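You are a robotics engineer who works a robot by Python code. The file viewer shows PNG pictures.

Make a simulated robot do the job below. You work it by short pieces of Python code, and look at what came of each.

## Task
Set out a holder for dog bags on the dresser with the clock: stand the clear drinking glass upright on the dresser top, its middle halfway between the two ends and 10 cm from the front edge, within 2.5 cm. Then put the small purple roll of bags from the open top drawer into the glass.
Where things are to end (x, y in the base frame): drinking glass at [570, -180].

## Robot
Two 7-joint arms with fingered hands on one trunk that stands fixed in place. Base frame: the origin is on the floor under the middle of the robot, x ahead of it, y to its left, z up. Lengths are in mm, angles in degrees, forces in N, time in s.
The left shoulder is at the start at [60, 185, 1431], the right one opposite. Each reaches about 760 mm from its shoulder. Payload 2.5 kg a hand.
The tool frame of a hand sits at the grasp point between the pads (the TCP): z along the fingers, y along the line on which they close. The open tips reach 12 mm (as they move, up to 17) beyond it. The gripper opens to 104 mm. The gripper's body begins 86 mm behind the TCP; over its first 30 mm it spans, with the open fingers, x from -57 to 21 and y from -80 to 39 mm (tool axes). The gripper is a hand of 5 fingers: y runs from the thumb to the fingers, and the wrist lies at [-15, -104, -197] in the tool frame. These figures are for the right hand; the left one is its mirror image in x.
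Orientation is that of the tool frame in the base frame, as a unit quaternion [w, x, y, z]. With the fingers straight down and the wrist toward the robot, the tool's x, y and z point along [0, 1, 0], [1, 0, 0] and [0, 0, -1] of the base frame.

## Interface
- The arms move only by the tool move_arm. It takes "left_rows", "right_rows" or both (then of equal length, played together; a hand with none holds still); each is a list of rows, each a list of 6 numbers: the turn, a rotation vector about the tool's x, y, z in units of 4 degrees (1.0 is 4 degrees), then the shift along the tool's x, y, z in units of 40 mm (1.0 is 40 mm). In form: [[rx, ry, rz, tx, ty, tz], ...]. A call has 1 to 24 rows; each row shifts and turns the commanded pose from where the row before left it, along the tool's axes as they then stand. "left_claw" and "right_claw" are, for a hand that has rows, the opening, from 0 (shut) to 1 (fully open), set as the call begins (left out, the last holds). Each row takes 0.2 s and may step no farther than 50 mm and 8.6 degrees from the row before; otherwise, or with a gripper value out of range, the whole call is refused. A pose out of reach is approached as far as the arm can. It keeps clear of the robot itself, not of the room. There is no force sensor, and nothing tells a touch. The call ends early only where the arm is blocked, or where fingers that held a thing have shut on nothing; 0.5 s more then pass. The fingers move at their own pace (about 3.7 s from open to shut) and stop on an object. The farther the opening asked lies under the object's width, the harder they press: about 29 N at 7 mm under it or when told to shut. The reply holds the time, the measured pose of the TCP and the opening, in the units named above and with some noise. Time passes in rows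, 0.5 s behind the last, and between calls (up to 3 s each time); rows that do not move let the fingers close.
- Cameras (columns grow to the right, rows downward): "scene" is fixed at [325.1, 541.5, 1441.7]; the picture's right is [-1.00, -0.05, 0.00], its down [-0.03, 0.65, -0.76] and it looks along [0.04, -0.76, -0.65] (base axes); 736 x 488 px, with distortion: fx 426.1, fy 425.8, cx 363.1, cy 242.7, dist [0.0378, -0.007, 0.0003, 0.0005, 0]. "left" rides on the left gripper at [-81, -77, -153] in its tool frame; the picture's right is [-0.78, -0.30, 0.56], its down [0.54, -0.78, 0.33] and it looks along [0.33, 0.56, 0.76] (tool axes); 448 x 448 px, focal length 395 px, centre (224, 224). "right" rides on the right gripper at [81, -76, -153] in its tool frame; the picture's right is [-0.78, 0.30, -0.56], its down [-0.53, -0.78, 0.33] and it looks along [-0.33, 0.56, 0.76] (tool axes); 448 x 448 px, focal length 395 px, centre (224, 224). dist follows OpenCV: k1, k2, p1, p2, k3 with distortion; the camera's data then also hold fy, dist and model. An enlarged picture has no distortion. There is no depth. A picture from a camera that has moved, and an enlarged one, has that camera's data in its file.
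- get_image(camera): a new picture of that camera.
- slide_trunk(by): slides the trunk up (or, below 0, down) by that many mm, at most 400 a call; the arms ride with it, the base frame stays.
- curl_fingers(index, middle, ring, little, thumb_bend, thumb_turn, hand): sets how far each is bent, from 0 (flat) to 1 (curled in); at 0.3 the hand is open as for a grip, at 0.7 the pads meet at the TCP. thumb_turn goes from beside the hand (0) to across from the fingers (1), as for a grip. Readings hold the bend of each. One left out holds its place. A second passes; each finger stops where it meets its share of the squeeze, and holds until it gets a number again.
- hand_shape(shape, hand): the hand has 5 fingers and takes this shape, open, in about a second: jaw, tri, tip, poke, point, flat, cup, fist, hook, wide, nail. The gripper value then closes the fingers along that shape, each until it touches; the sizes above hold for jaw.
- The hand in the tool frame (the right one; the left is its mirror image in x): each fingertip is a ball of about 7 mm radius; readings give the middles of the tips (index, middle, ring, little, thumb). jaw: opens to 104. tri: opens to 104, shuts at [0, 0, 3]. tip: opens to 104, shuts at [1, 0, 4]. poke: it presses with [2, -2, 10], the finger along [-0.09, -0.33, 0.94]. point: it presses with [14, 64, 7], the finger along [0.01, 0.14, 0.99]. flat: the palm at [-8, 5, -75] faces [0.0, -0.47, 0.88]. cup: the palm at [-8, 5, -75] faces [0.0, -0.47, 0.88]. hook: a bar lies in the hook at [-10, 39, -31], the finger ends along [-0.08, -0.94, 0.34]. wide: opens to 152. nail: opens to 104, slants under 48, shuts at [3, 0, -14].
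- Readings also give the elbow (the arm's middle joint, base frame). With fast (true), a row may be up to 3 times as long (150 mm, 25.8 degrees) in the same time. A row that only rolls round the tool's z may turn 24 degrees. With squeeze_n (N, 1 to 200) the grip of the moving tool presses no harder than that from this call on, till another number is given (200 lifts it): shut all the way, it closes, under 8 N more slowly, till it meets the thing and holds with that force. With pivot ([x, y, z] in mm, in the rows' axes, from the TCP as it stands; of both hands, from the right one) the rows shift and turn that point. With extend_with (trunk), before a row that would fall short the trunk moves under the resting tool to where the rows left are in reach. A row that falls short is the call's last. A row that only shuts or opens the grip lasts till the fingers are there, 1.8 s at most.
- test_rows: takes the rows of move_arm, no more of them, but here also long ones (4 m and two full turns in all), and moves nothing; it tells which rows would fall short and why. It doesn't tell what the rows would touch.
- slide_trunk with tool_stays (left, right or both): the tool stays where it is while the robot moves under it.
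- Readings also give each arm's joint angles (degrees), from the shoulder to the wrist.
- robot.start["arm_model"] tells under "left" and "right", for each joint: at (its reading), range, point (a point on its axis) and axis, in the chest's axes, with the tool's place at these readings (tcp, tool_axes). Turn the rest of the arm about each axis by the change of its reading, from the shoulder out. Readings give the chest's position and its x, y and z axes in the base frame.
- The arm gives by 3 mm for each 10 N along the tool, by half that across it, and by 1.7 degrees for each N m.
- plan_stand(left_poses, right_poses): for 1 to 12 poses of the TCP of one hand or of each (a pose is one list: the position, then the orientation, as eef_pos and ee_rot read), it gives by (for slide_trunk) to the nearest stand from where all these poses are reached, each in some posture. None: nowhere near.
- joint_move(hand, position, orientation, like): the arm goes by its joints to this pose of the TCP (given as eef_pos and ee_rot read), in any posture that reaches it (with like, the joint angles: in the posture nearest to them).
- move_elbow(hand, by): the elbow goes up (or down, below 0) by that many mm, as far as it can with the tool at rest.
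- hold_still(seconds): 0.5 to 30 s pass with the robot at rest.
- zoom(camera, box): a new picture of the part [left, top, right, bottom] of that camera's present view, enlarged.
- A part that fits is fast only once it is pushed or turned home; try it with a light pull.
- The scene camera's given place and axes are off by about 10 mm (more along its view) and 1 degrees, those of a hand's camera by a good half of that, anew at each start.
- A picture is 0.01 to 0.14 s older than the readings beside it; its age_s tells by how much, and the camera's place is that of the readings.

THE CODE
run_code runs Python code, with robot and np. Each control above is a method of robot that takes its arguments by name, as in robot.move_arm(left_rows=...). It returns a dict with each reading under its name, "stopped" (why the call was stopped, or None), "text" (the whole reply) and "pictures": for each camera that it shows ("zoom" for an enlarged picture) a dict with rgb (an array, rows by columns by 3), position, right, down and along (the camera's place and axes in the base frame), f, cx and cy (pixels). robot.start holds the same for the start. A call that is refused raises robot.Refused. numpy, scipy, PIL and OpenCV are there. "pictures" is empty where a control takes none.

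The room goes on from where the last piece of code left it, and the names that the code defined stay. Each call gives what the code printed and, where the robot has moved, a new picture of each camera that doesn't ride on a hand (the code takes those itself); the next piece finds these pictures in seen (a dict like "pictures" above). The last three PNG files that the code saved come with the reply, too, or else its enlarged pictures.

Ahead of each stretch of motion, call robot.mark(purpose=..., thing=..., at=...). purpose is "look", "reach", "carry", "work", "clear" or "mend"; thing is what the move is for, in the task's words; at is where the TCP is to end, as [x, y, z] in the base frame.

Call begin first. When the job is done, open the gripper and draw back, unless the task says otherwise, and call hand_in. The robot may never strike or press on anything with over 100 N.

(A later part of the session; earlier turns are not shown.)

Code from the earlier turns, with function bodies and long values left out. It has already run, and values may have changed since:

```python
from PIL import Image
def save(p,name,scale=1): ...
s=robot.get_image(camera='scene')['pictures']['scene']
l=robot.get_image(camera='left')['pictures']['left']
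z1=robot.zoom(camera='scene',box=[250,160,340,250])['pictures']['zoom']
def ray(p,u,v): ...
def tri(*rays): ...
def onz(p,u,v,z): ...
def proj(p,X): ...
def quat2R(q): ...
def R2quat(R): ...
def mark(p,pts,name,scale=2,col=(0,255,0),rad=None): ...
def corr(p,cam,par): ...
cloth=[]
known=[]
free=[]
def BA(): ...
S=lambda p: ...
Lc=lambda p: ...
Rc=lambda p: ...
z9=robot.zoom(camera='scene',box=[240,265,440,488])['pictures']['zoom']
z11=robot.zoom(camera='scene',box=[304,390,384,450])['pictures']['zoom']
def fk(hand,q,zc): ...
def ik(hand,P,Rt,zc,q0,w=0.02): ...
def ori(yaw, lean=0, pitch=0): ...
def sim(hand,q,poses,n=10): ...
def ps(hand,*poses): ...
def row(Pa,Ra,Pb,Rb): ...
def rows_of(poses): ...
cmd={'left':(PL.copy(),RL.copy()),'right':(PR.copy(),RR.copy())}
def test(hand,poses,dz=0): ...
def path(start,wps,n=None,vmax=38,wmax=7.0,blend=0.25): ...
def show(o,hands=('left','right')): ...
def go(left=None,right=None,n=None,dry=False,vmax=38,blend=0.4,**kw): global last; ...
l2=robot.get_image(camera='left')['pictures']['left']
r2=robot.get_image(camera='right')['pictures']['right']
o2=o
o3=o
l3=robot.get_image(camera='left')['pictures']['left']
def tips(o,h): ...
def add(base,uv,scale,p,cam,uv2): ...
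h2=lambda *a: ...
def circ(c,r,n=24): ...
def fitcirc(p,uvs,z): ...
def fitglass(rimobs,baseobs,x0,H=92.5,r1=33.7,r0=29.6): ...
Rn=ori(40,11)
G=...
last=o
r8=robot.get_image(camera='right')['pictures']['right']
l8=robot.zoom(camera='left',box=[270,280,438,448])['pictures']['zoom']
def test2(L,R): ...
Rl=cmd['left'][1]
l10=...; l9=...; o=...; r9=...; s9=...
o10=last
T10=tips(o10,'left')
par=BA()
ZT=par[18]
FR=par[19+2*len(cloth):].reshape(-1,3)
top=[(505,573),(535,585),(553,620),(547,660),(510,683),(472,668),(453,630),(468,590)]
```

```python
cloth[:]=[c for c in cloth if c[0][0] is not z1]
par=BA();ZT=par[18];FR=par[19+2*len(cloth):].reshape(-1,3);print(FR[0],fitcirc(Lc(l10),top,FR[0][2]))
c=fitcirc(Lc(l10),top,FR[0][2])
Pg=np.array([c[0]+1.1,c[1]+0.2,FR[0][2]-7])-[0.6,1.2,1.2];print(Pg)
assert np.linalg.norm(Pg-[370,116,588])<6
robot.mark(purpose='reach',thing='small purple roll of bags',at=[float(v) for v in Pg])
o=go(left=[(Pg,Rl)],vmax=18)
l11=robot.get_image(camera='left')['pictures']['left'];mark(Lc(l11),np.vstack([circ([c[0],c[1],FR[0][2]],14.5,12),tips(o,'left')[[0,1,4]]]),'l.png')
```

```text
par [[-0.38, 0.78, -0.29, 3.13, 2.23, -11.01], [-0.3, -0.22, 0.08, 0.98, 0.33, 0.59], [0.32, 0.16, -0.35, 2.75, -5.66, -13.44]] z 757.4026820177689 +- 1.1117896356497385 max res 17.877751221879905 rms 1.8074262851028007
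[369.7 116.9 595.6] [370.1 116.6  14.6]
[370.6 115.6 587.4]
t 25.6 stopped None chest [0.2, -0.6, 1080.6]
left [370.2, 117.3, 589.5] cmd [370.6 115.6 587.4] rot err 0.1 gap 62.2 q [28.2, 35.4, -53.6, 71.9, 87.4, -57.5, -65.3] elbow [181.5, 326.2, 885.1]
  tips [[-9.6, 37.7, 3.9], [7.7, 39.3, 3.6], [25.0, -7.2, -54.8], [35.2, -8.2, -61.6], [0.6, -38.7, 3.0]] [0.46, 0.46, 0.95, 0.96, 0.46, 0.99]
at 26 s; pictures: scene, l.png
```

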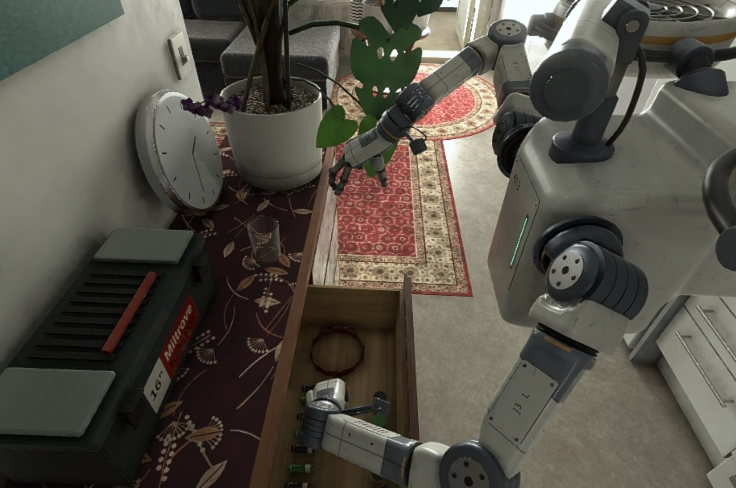

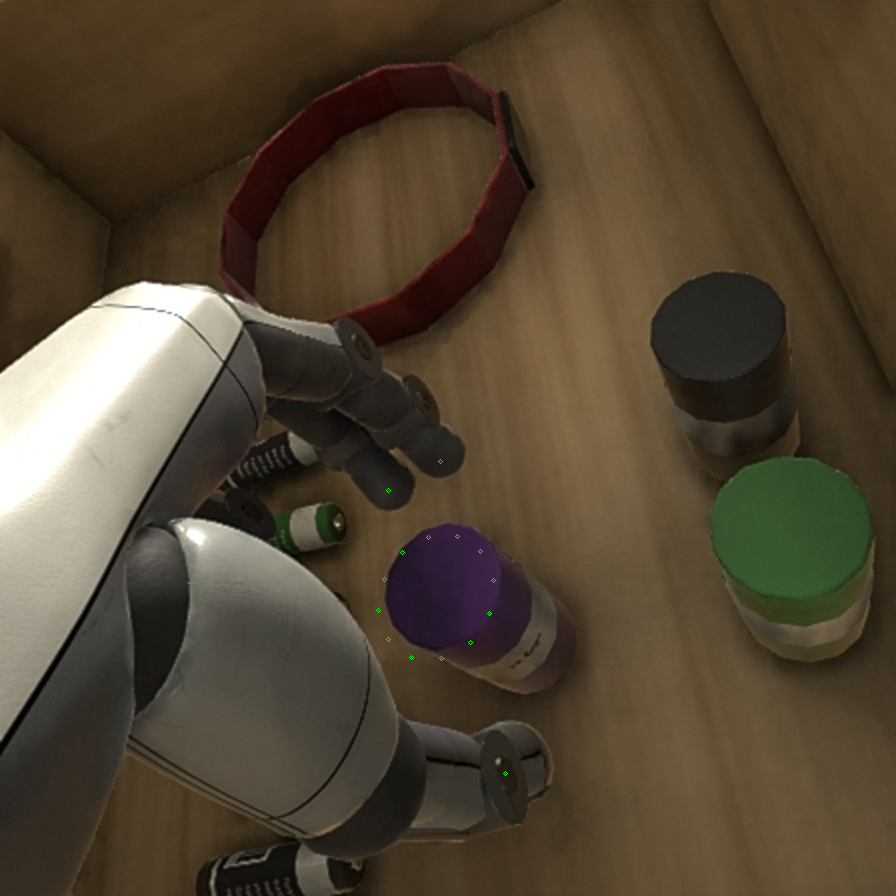

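```python
def intool(p,o,h):
    R=quat2R(o[h+'_ee_rot']);q=dict(p);q['position']=R.T@(p['position']-np.array(o[h+'_eef_pos']))
    for k in('right','down','along'): q[k]=R.T@p[k]
    return q
o11=last
views=[(l,robot.start),(l2,o2),(l3,o3),(l10,o10),(l11,o11)]
for p,oo in views: print(intool(p,oo,'left')['position'],np.round(intool(p,oo,'left')['along'],3).tolist())
LT=intool(l,robot.start,'left');LT['position']=np.mean([intool(p,oo,'left')['position'] for p,oo in views],0);LT=Lc(LT)
print('tips',proj(LT,np.array(o11['left_fingertips'])[[0,1,4]])*2, proj(LT,np.array(robot.start['left_fingertips'])[[0,1,2,4]])*2)
oo,d=ray(LT,443/2,586/2)
for z in(-3,-6,-9): print(oo+d*(z-oo[2])/d[2])
top11=[(445,524),(480,535),(500,575),(490,625),(450,648),(408,635),(386,590),(402,547)]
for z in (592,596,600): print(z,fitcirc(Lc(l11),top11,z))
print(l11['position']-l10['position'],np.array(o11['left_eef_pos'])-o10['left_eef_pos'])
```

```text
[ -81.9  -75.8 -153.8] [0.335, 0.556, 0.761]
[ -82.1  -76.  -153. ] [0.334, 0.554, 0.763]
[ -82.   -76.3 -152.8] [0.334, 0.556, 0.762]
[ -79.8  -75.1 -152.5] [0.334, 0.557, 0.76]
[ -82.4  -73.6 -152.7] [0.335, 0.557, 0.76]
tips [[440.  453.5]
 [388.2 482.8]
 [505.8 761.9]] [[407.8 401.4]
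 [364.3 432.6]
 [308.9 458.8]
 [535.6 862.7]]
[-1.7  1.  -3. ]
[-3.3 -0.5 -6. ]
[-5.  -2.1 -9. ]
592 [369.3 113.2  14.9]
596 [367.6 114.8  14.5]
600 [365.9 116.4  14.2]
[ -1.9  -1.8 -39.8] [  0.3   0.2 -40.5]
at 26 s; pictures: none, as the robot has not moved
```

```python
o=robot.move_arm(left_rows=[[0]*6],left_claw=0,squeeze_n=6);last=o;show(o,['left'])
l12=robot.get_image(camera='left')['pictures']['left'];save(l12,'l.png',2)
```

```text
t 27.9 stopped None chest [0.2, -0.6, 1080.6]
left [370.5, 117.6, 589.8] cmd [370.6 115.6 587.4] rot err 0.1 gap 23.3 q [28.2, 35.5, -53.6, 72.0, 87.3, -57.5, -65.2] elbow [176.8, 329.0, 878.8]
  tips [[-9.1, 17.7, 3.8], [8.3, 17.9, 4.0], [24.9, -7.2, -60.0], [36.0, -7.0, -66.7], [0.1, -22.3, 2.7]] [0.62, 0.62, 0.98, 0.99, 0.6, 1.0]
at 28 s; pictures: scene, l.png
```

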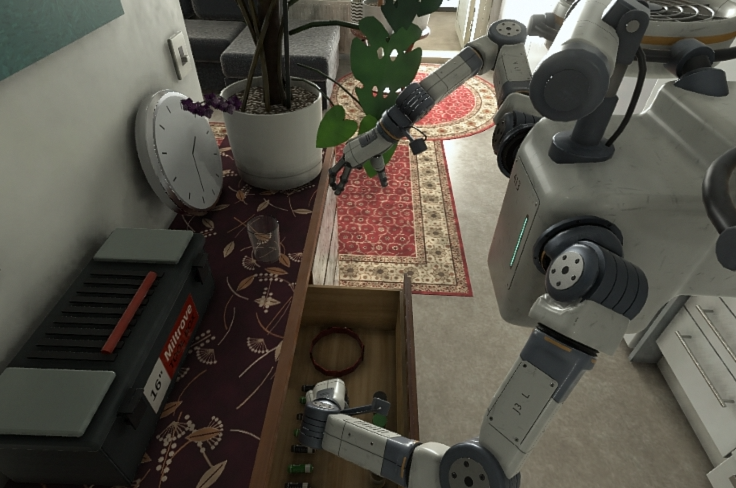

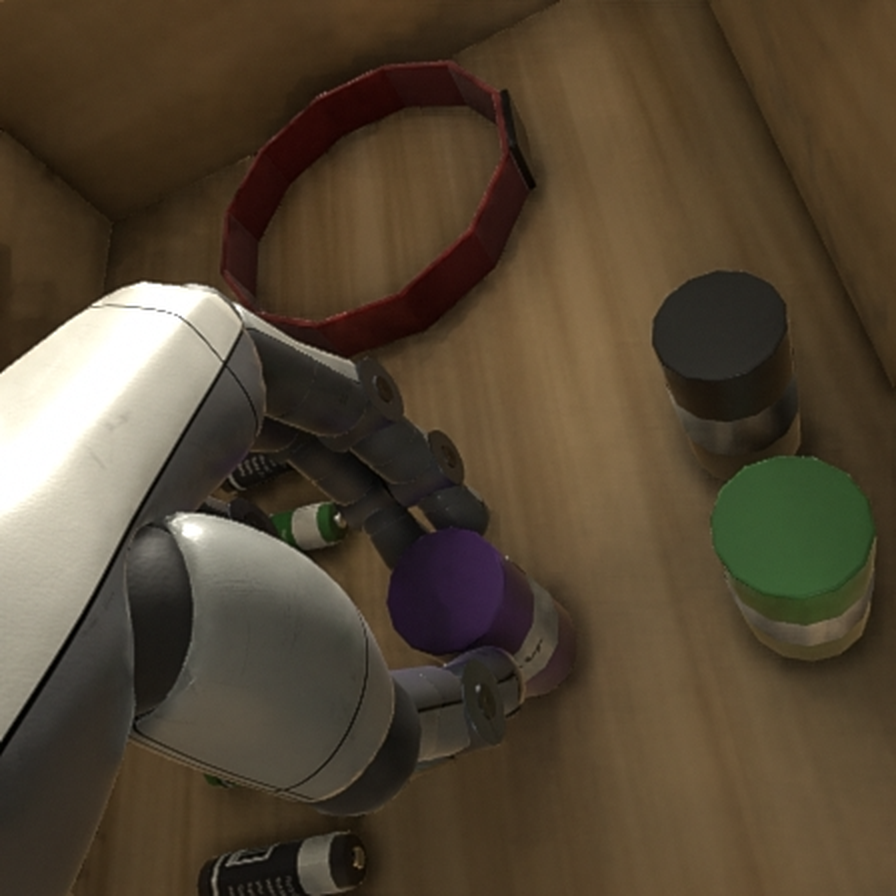

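```python
gb,gax=fitglass([(S(s9),[(690,441),(770,462),(811,520),(790,575),(720,617),(640,626),(560,611),(507,555),(535,490),(610,450)]),(Rc(r8),[(440,450),(385,470),(352,520),(341,590),(355,665),(395,720),(500,477),(535,535)]),(Rc(r9),[(430,63),(405,95),(416,150),(450,195),(490,208),(513,175),(498,115),(465,76)])],[(S(s9),[(595,868),(640,905),(700,915),(770,901),(825,860)]),(Rc(r8),[(160,615),(170,572),(200,540),(166,660),(190,695)])],[570,-183,757,0,0])
Rq=ori(-15,10)
robot.mark(purpose='carry',thing='small purple roll of bags',at=[569,-183,850])
o=go(left=[([367,113,860],Rl),([569,-184,926],Rq)],blend=0.3,vmax=36)
if o:
    o13=o
    l13=robot.get_image(camera='left')['pictures']['left'];save(l13,'l.png',2)
    s13=robot.zoom(camera='scene',box=[195,165,345,265])['pictures']['zoom'];save(s13,'a.png',2)
    r13=robot.zoom(camera='right',box=[130,0,330,200])['pictures']['zoom'];save(r13,'r.png',2)
```

```text
base [ 571.4 -182.3  758.7] rim [ 569.5 -182.6  851.2] tilt 1.1796914072220892 dir -172.47963290066923 rms 0.820528589728189
t 32.4 stopped None chest [-0.1, 0.2, 1079.0]
left [570.6, -183.4, 929.9] cmd [ 569. -184.  926.] rot err 0.2 gap 21.6 q [89.8, -17.8, -74.2, 36.0, 60.5, -64.4, 43.6] elbow [308.9, 83.6, 1086.1]
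  tips [[-8.4, 16.6, 4.2], [9.1, 17.2, 4.5], [25.3, -3.9, -64.5], [36.7, -5.4, -69.9], [0.1, -22.3, 2.7]] [0.62, 0.62, 1.0, 1.0, 0.6, 1.0]
at 32 s; pictures: scene, l.png, a.png, r.png
```

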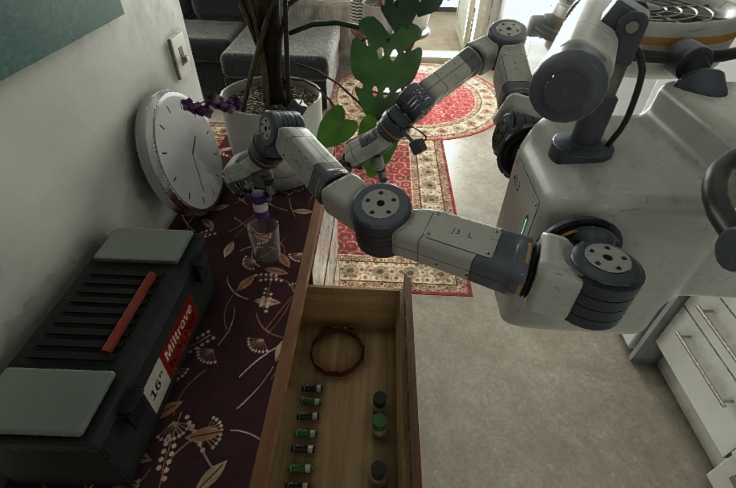

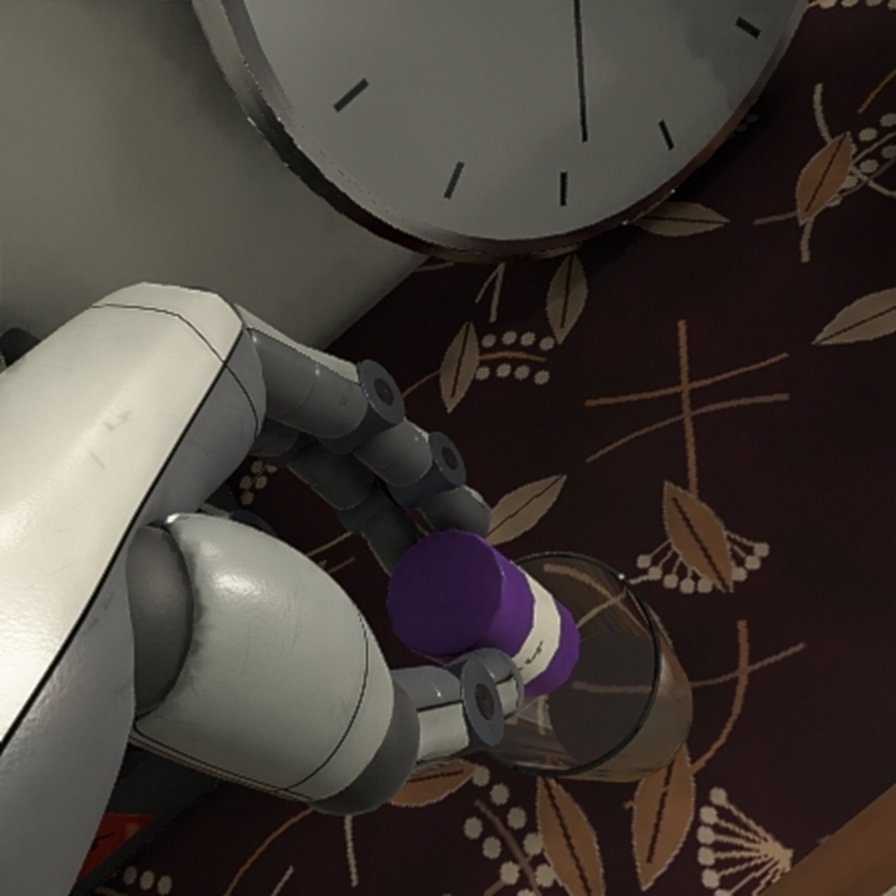

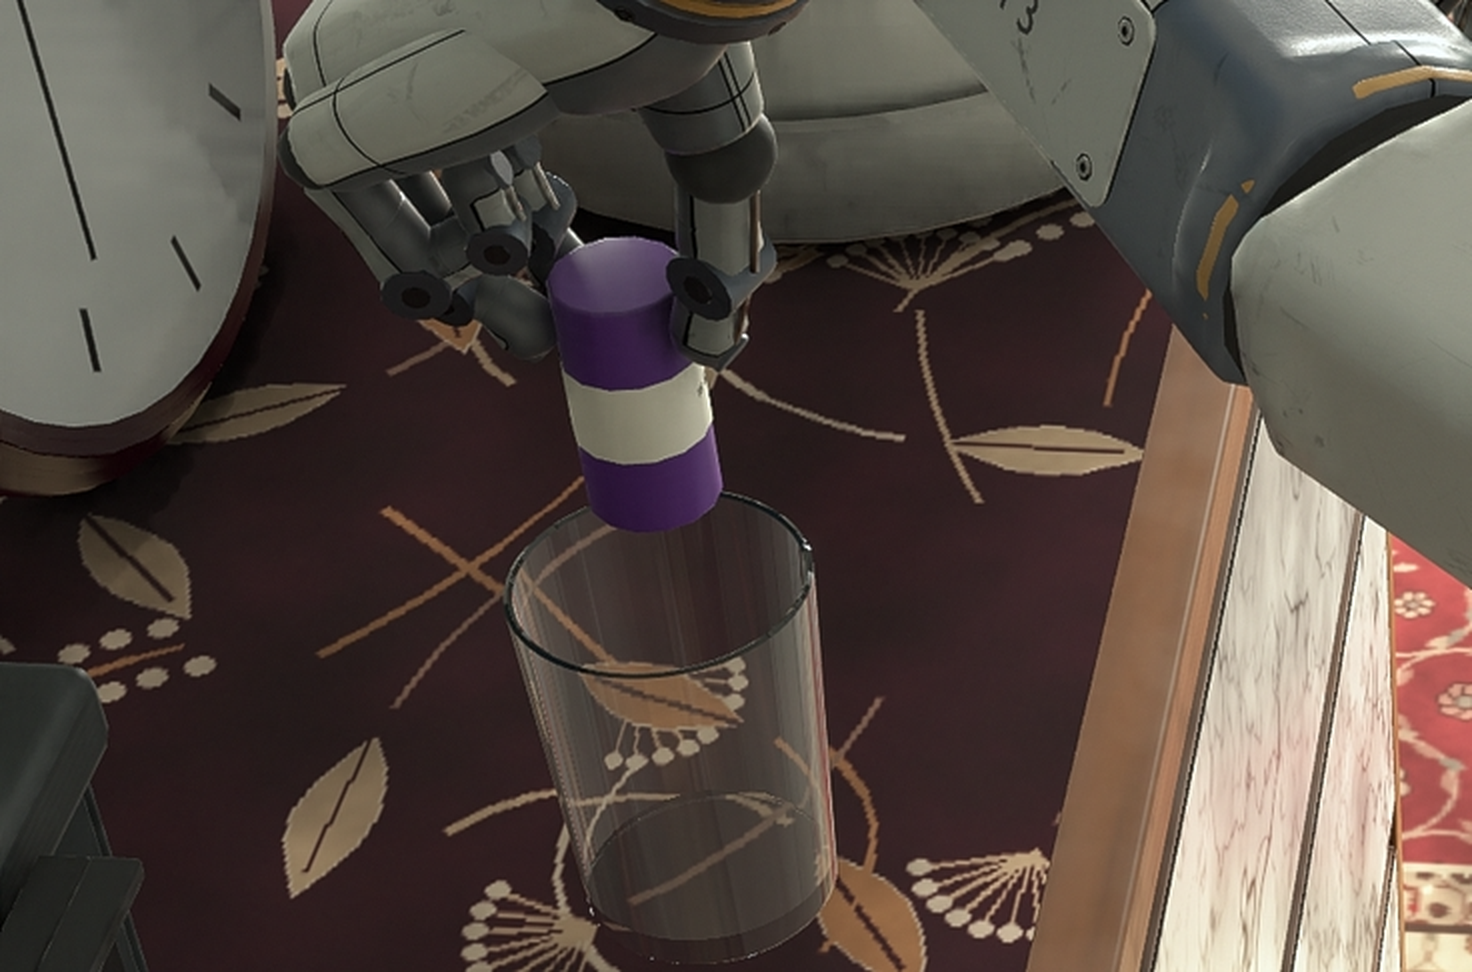

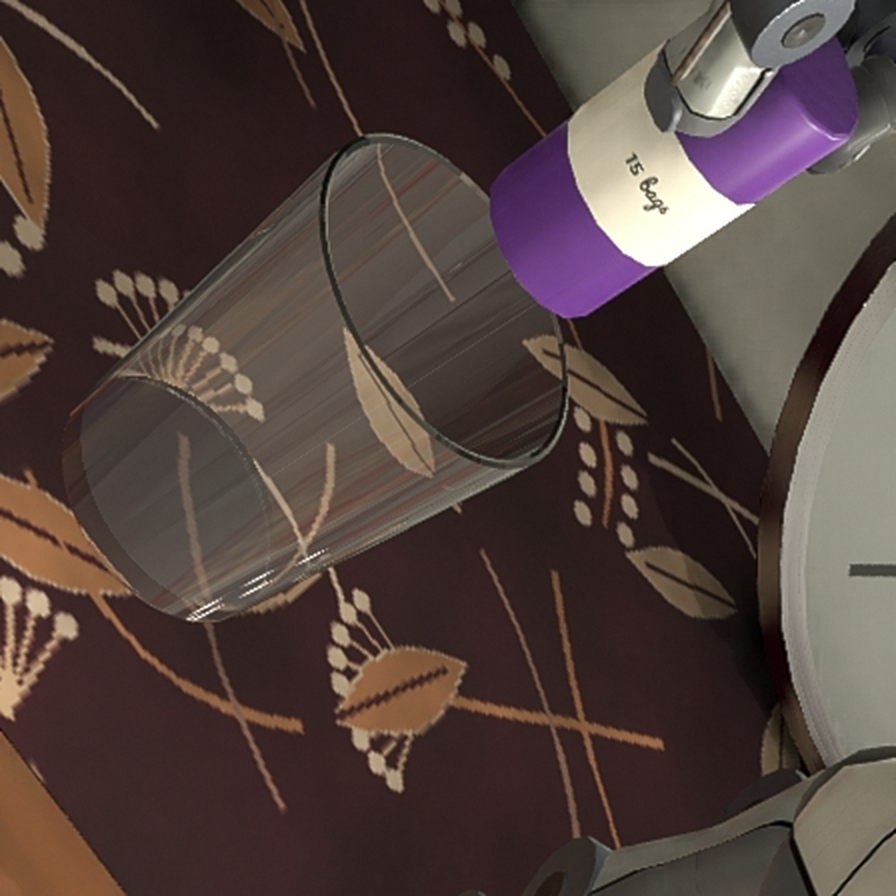

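```python
def atx(uv,x):
    oo,d=ray(LT,uv[0]/2,uv[1]/2);return oo+d*(x-oo[0])/d[0]
dip=atx((449,459),-16.5);pip=atx((383,392),-19);ip=atx((484,700),-9)
print('dip',dip,'pip',pip,'ip',ip, 'dip radius',np.linalg.norm(atx((438,433),-16.5)-dip),'ip radius',np.linalg.norm(atx((472,660),-9)-ip))
Rt=quat2R(o13['left_ee_rot']);Pt=np.array(o13['left_eef_pos'])
X,e=tri(ray(Lc(l13),242,350),ray(Rc(r13),400,15.5));print('ip cap',Rt.T@(X-Pt),e)
rl=fitcirc(Lc(l13),[(555,553),(600,564),(640,605),(659,670),(645,730),(600,765),(545,772),(500,760)],851)
rs=fitcirc(S(s13),[(730,493),(790,525),(811,570),(785,630),(720,666),(640,675),(560,660),(507,603),(535,538)],851)
rr=fitcirc(Rc(r13),[(375,136),(335,158),(323,220),(345,310),(400,405),(470,458),(520,463),(560,420),(565,360),(440,160)],851)
print(rl,rs,rr,Pt)
gc=np.array([*np.mean([rl[:2],rs[:2]],0),851])
def clear(P,op):
    ring=circ(gc,33.2,120);segs=[]
    for x in(-8.4,9.1):
        segs+= [([x,17+op,4.3],[x,dip[1]+.75*op,dip[2]],7.5),([x,dip[1]+.75*op,dip[2]],[x,pip[1]+.4*op,pip[2]],8),([x-4,dip[1]+.75*op,dip[2]],[x+4,dip[1]+.75*op,dip[2]],8.5)]
    segs+=[([0,-22.3-op,2.7],[0,ip[1]-.6*op,ip[2]],8.5),([-4,ip[1]-.6*op,ip[2]],[4,ip[1]-.6*op,ip[2]],10)]
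    m=[]
    for a,b,r_ in segs:
        pts=np.linspace(a,b,8)@Rq.T+P;m.append(np.min(np.linalg.norm(pts[:,None]-ring[None],axis=2))-r_-1)
    return min(m)
for z in (866,863,860,857,854,851,848):
    print(z,[ (dy,round(clear(np.array([gc[0],gc[1],z])+dy*Rq[:,1],0),1),round(clear(np.array([gc[0],gc[1],z])+dy*Rq[:,1],4),1)) for dy in(-3,-1,1,3)])
```

```text
dip [-16.5  26.7  -7.3] pip [-19.   33.3 -32.9] ip [ -9.  -31.  -15.4] dip radius 7.831578752370159 ip radius 8.474849374585846
ip cap [ -7.8 -32.1 -13.4] [0.2932181149000653, 0.29321811490001864]
[ 569.6 -183.7   34. ] [ 571.1 -183.3   34.6] [ 566.2 -183.3   33.7] [ 570.6 -183.4  929.9]
866 [(-3, np.float64(5.2), np.float64(3.5)), (-1, np.float64(6.3), np.float64(4.2)), (1, np.float64(7.7), np.float64(4.9)), (3, np.float64(6.3), np.float64(3.6))]
863 [(-3, np.float64(2.7), np.float64(0.6)), (-1, np.float64(4.1), np.float64(1.6)), (1, np.float64(5.6), np.float64(2.7)), (3, np.float64(4.3), np.float64(1.5))]
860 [(-3, np.float64(0.6), np.float64(-2.0)), (-1, np.float64(2.3), np.float64(-0.8)), (1, np.float64(3.8), np.float64(0.6)), (3, np.float64(2.4), np.float64(-0.4))]
857 [(-3, np.float64(-0.9), np.float64(-4.3)), (-1, np.float64(1.0), np.float64(-2.7)), (1, np.float64(1.6), np.float64(-0.9)), (3, np.float64(0.5), np.float64(-2.2))]
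854 [(-3, np.float64(-2.2), np.float64(-5.6)), (-1, np.float64(-0.7), np.float64(-3.8)), (1, np.float64(-1.3), np.float64(-2.5)), (3, np.float64(-1.6), np.float64(-4.0))]
851 [(-3, np.float64(-3.5), np.float64(-6.6)), (-1, np.float64(-3.3), np.float64(-4.9)), (1, np.float64(-4.2), np.float64(-4.6)), (3, np.float64(-4.5), np.float64(-5.7))]
848 [(-3, np.float64(-4.8), np.float64(-7.5)), (-1, np.float64(-5.2), np.float64(-7.2)), (1, np.float64(-6.7), np.float64(-7.5)), (3, np.float64(-7.4), np.float64(-7.5))]
at 32 s; pictures: none, as the robot has not moved
```

```python
robot.mark(purpose='carry',thing='small purple roll of bags',at=[569.5,-184,860])
o=go(left=[([569.3,-184.3,859.5],Rq)],vmax=17)
if o:
    l14=robot.get_image(camera='left')['pictures']['left'];save(l14,'l.png',2)
    s14=robot.zoom(camera='scene',box=[195,165,345,265])['pictures']['zoom'];save(s14,'a.png',2)
    r14=robot.zoom(camera='right',box=[130,0,330,200])['pictures']['zoom'];save(r14,'r.png',2)
```

```text
t 34.1 stopped None chest [-0.4, -0.2, 1081.2]
left [570.1, -183.4, 861.0] cmd [ 569.3 -184.3  859.5] rot err 0.2 gap 21.6 q [84.6, -16.5, -85.9, 37.7, 63.3, -55.5, 48.4] elbow [312.4, 88.2, 1058.8]
  tips [[-8.4, 16.6, 4.2], [9.1, 17.2, 4.5], [25.3, -3.9, -64.5], [36.7, -5.4, -69.9], [0.1, -22.3, 2.7]] [0.62, 0.62, 1.0, 1.0, 0.6, 1.0]
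at 34 s; pictures: scene, l.png, a.png, r.png
```

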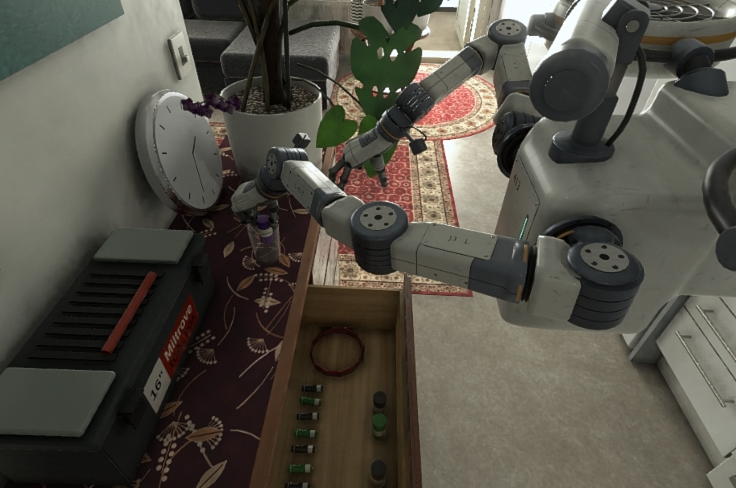

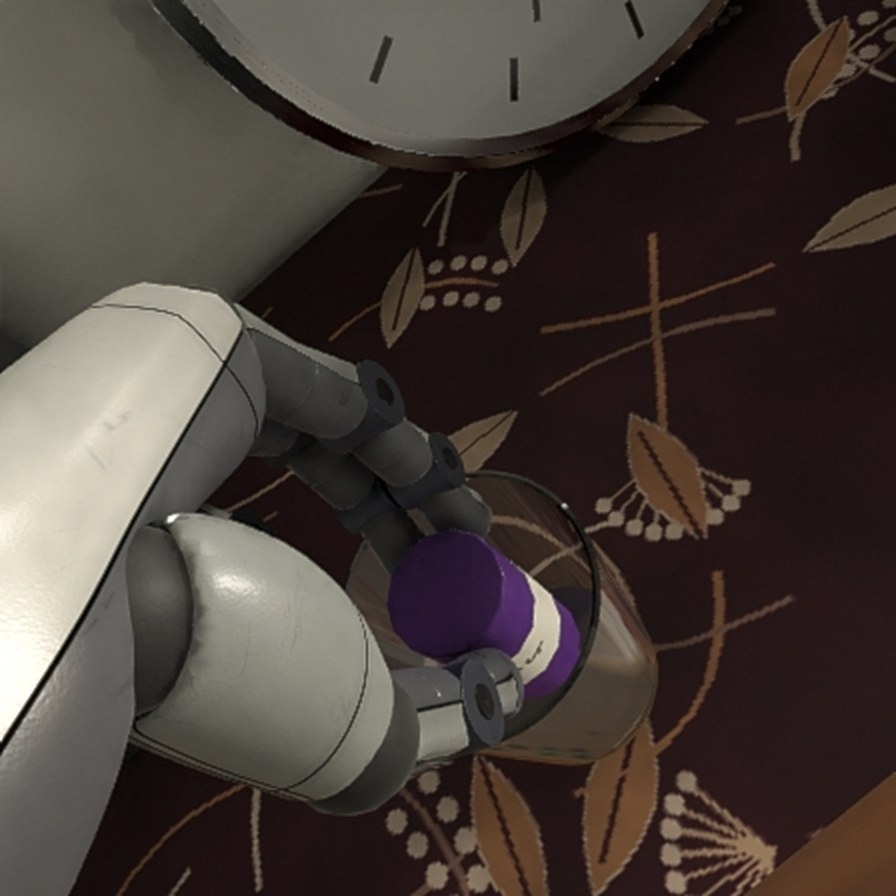

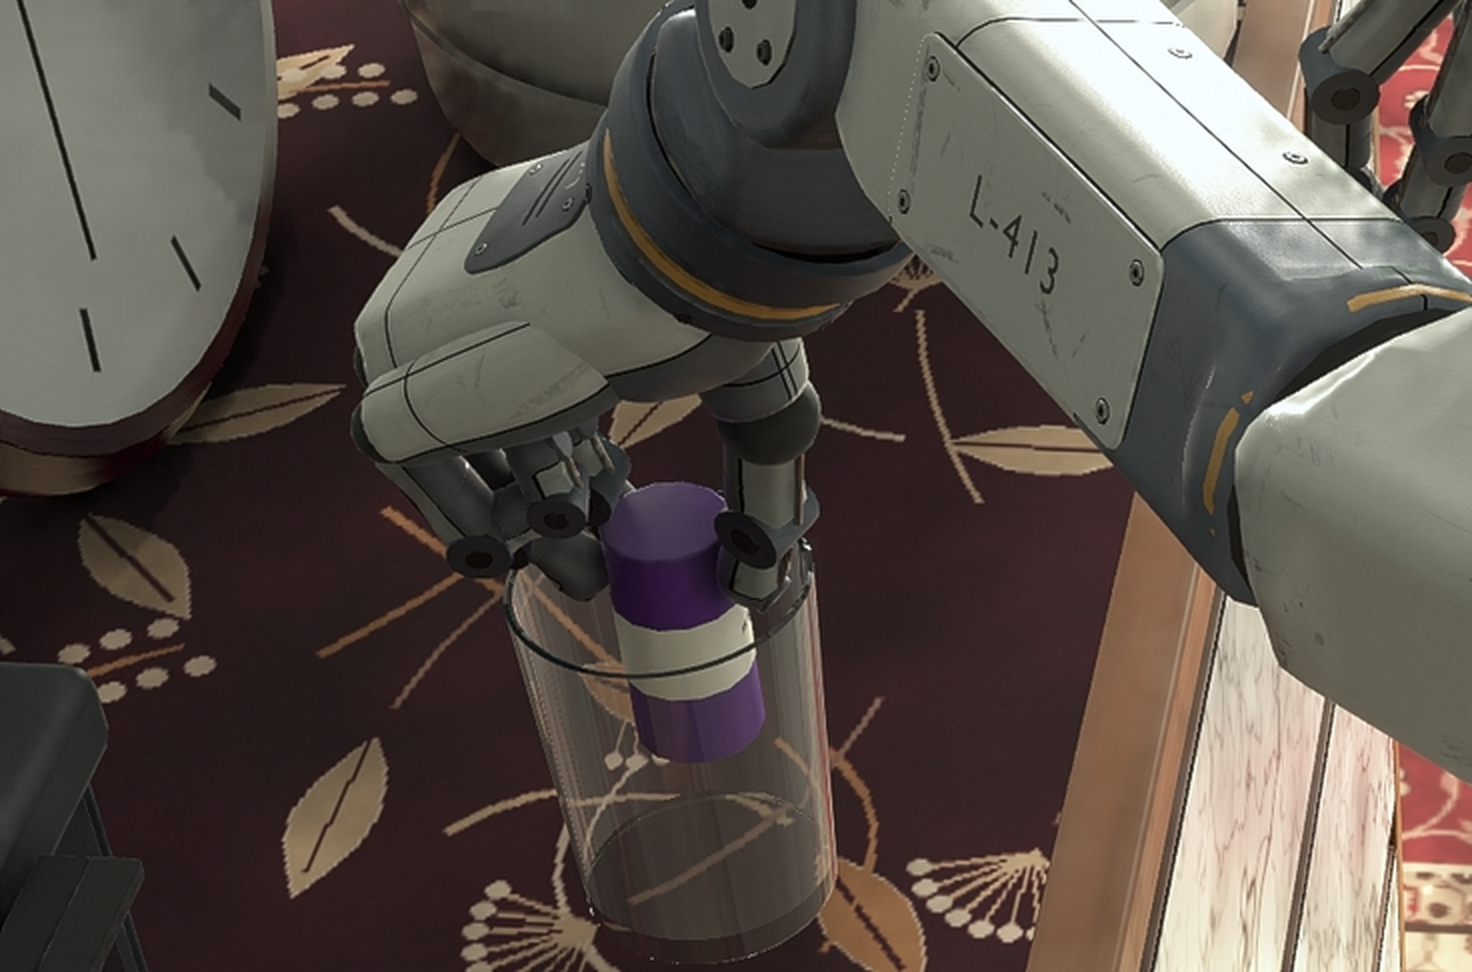

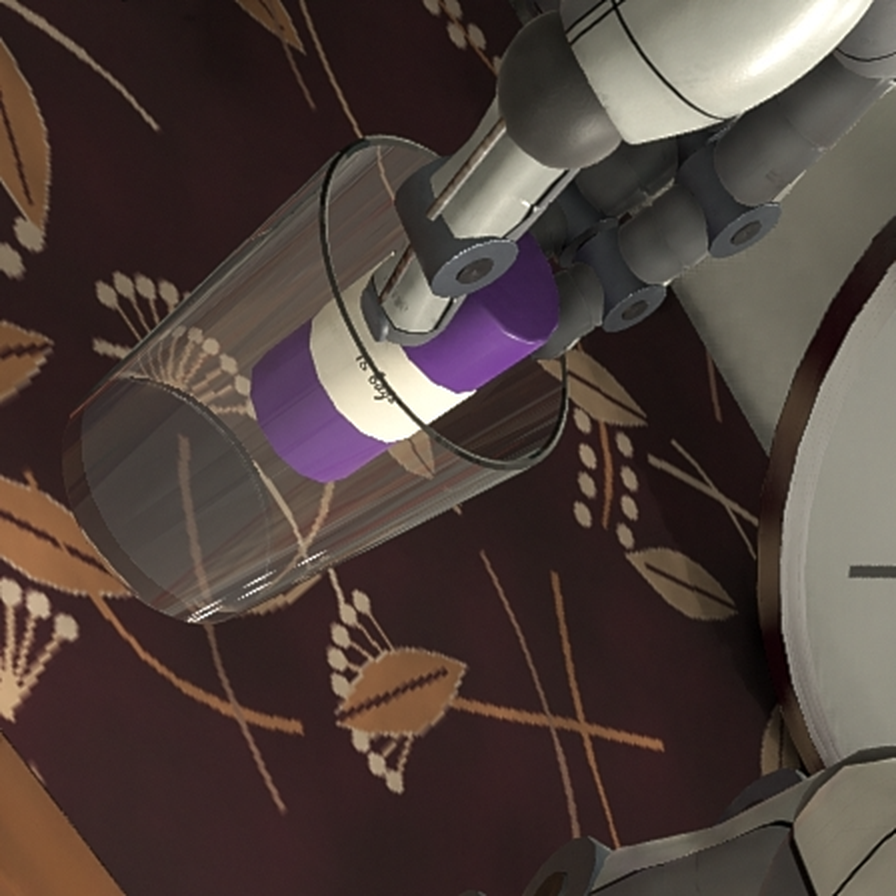

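```python
robot.mark(purpose='clear',thing='small purple roll of bags',at=[470,-20,950])
o=robot.move_arm(left_rows=[[0]*6],left_claw=0.31);last=o;show(o,['left'])
s15=robot.zoom(camera='scene',box=[195,170,345,270])['pictures']['zoom'];save(s15,'a.png',2)
r15=robot.zoom(camera='right',box=[130,0,330,200])['pictures']['zoom'];save(r15,'r.png',2)
```

```text
t 35.4 stopped None chest [-0.4, -0.1, 1081.2]
left [569.0, -184.4, 862.0] cmd [ 569.3 -184.3  859.5] rot err 0.2 gap 31.1 q [84.7, -16.5, -85.9, 37.7, 63.4, -55.5, 48.4] elbow [312.4, 88.2, 1058.8]
  tips [[-8.9, 23.2, 4.5], [8.2, 23.6, 4.5], [24.7, -5.4, -61.5], [37.2, -6.7, -68.6], [0.0, -25.2, 2.2]] [0.57, 0.58, 0.99, 1.0, 0.58, 1.0]
at 35 s; pictures: scene, a.png, r.png
```

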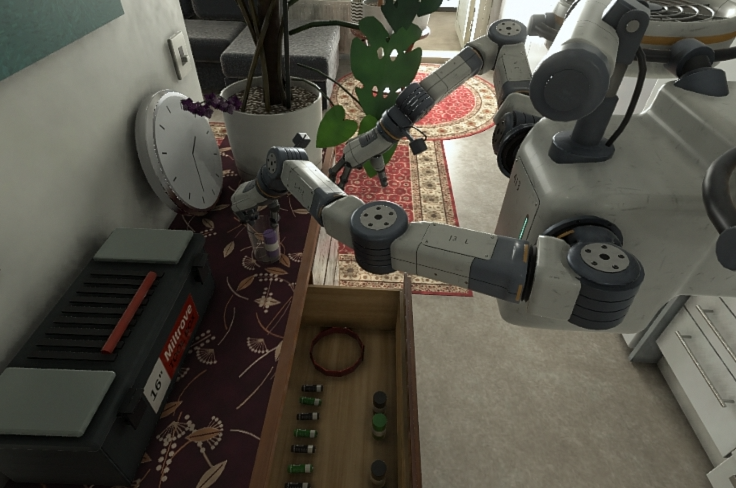

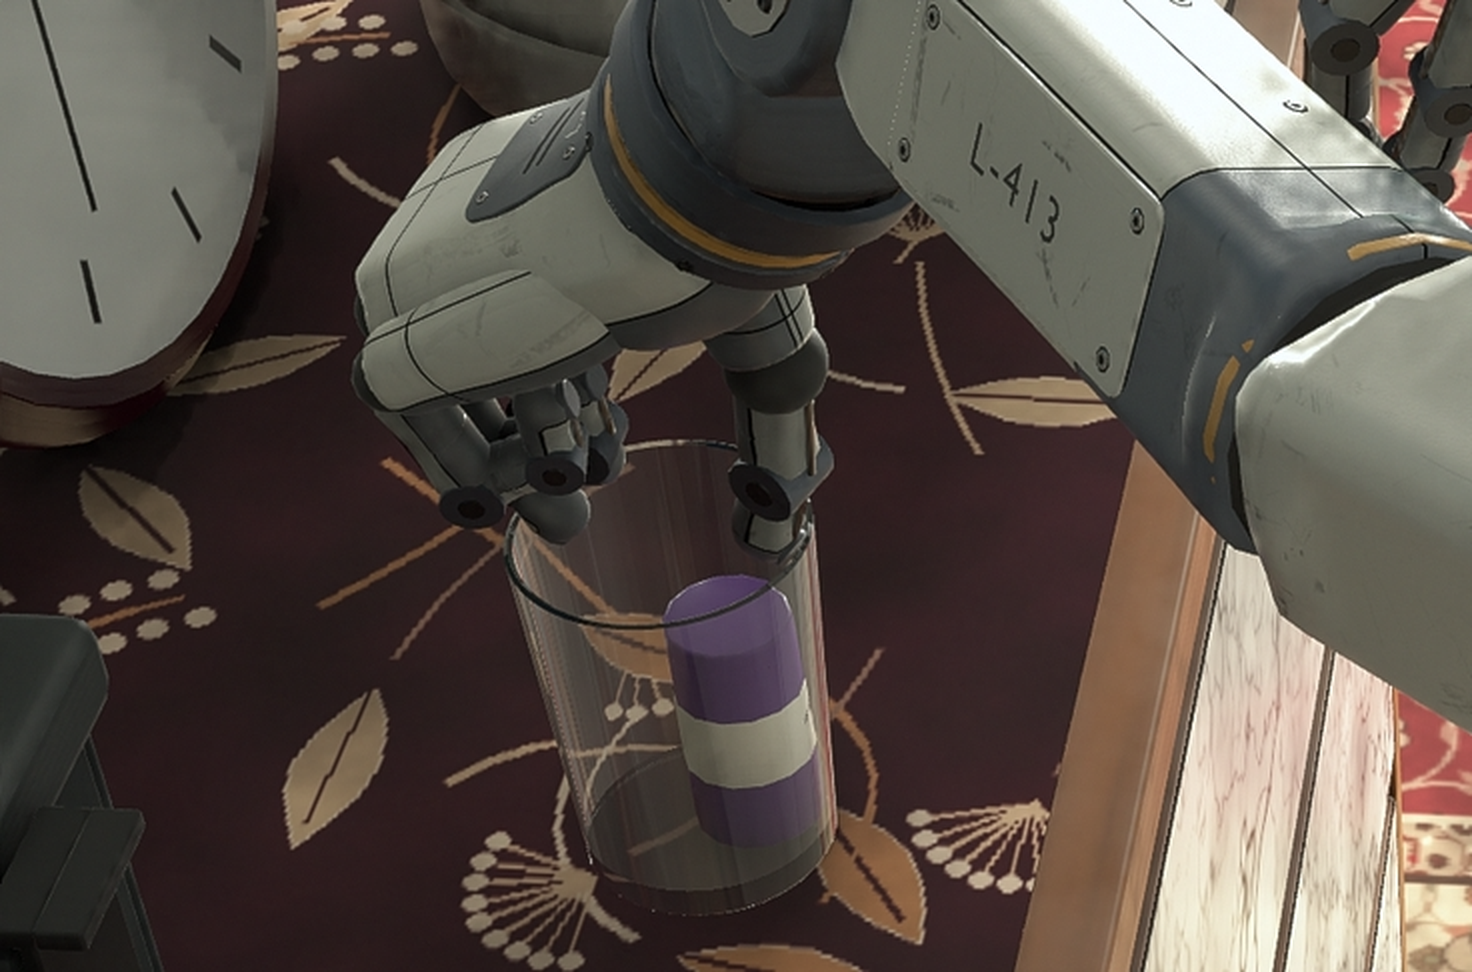

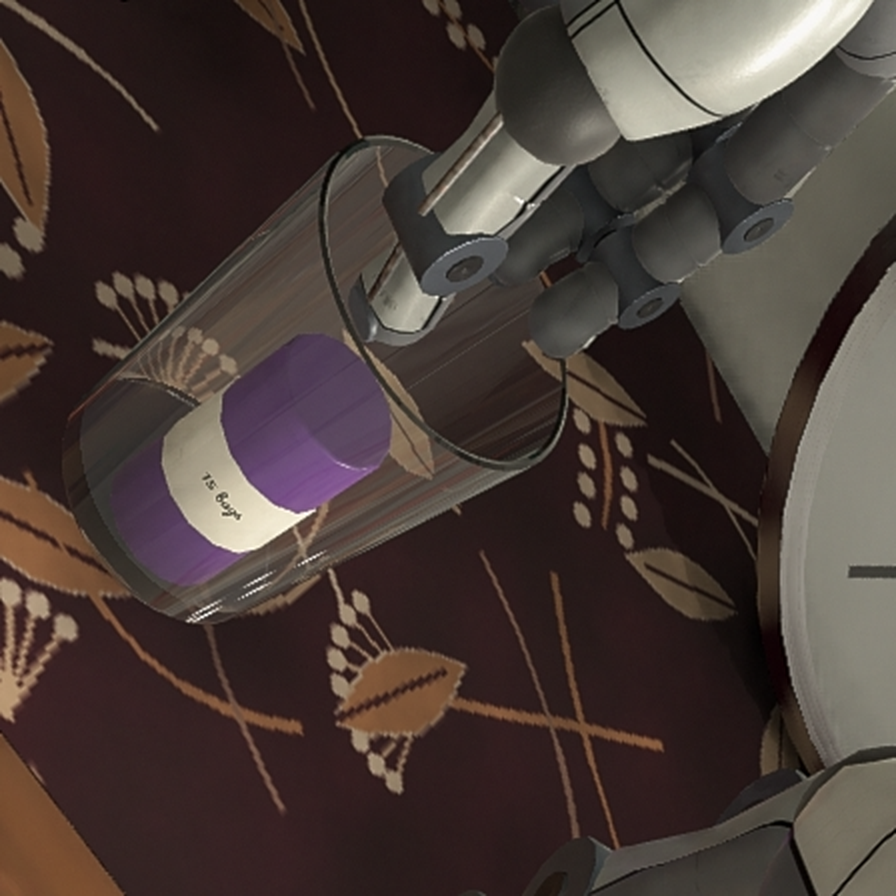

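```python
robot.mark(purpose='clear',thing='small purple roll of bags',at=[440,10,940])
o=go(left=[([567,-181,895],Rq)],vmax=25)
o=go(left=[([440,10,940],ori(-30,10))],left_claw=1.0,vmax=30)
s16=robot.zoom(camera='scene',box=[195,170,345,270])['pictures']['zoom'];mark(S(s16),np.vstack([circ([570,-180,851],34.3),circ([570,-180,758],29.6)]),'a.png')
s17=robot.zoom(camera='scene',box=[240,265,440,488])['pictures']['zoom']
Image.fromarray(np.hstack([z9['rgb'],s17['rgb']]).astype(np.uint8)).save('b.png')
s18=robot.get_image(camera='scene')['pictures']['scene']
Image.fromarray(np.hstack([s['rgb'][:,:430],s18['rgb'][:,:430]]).astype(np.uint8)).resize((1462,830)).save('c.png')
print('ends',onz(Rc(r2),385/2,636/2,ZT),onz(Lc(l),342/2,870/2,ZT),'front edge',onz(Lc(l9),664/2,400/2,ZT))
```

```text
t 36.5 stopped None chest [-0.4, -0.1, 1081.1]
left [567.3, -180.9, 897.6] cmd [ 567. -181.  895.] rot err 0.2 gap 31.0 q [88.2, -14.5, -83.5, 41.6, 64.3, -59.9, 48.9] elbow [318.2, 97.9, 1074.5]
  tips [[-8.9, 23.2, 4.5], [8.2, 23.6, 4.5], [25.1, -4.6, -58.1], [37.0, -8.3, -63.0], [0.0, -25.2, 2.2]] [0.57, 0.58, 0.96, 0.97, 0.58, 1.0]
t 39.0 stopped None chest [-0.0, -0.7, 1079.6]
left [438.9, 10.2, 941.3] cmd [440.  10. 940.] rot err 0.4 gap 102.9 q [88.7, 40.1, -77.3, 112.8, 74.0, -68.0, 48.2] elbow [277.7, 345.1, 1082.5]
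  tips [[-9.1, 56.9, 3.5], [8.5, 58.7, 3.9], [24.6, -7.0, -55.4], [36.2, -7.5, -62.2], [0.4, -60.0, 1.9]] [0.31, 0.3, 0.95, 0.96, 0.3, 0.97]
ends [ 470.9 -769.2  757.4] [582.2 424.7 757.4] front edge [ 471.2 -176.8  757.4]
at 39 s; pictures: scene, a.png, b.png, c.png
```

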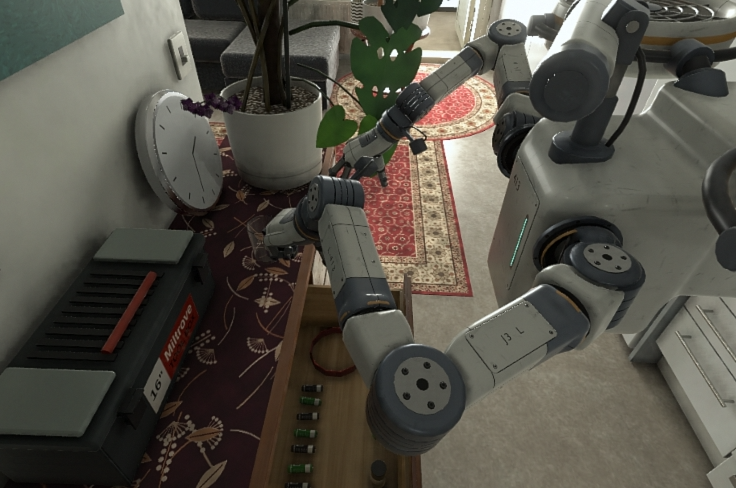

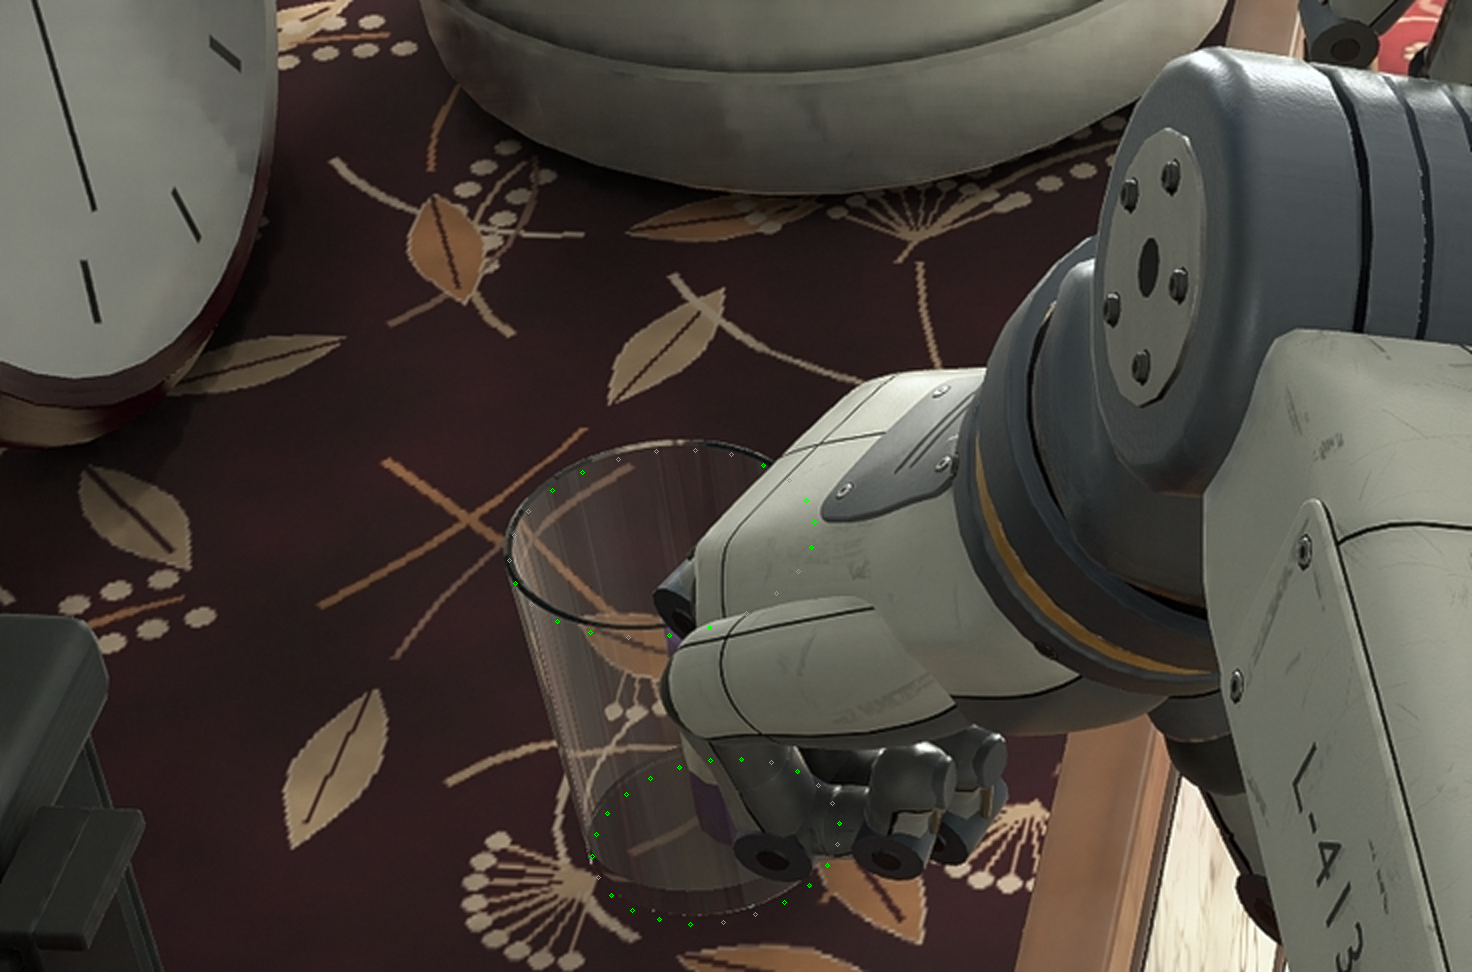

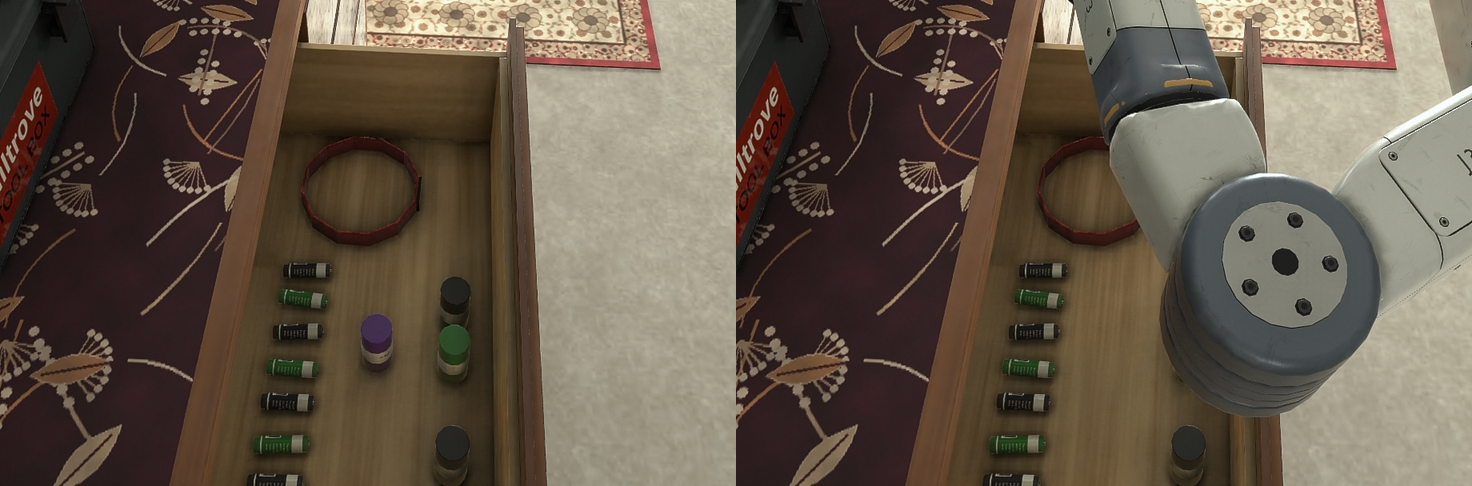

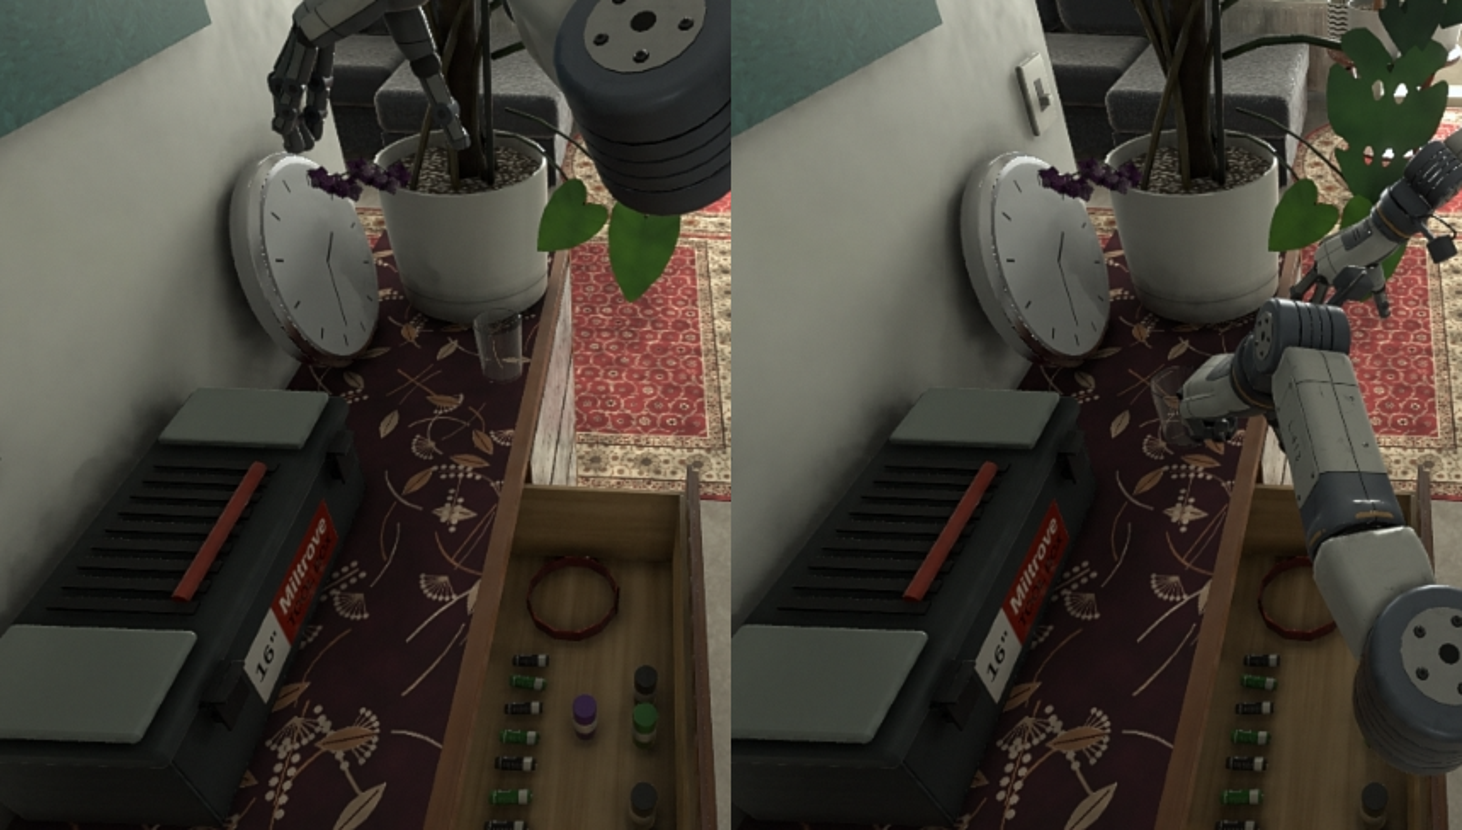

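```python
save(robot.zoom(camera='right',box=[130,0,330,200])['pictures']['zoom'],'r.png',1.5)
save(robot.get_image(camera='left')['pictures']['left'],'l.png',1.5)
```

```text
at 39 s; pictures: r.png, l.png
```

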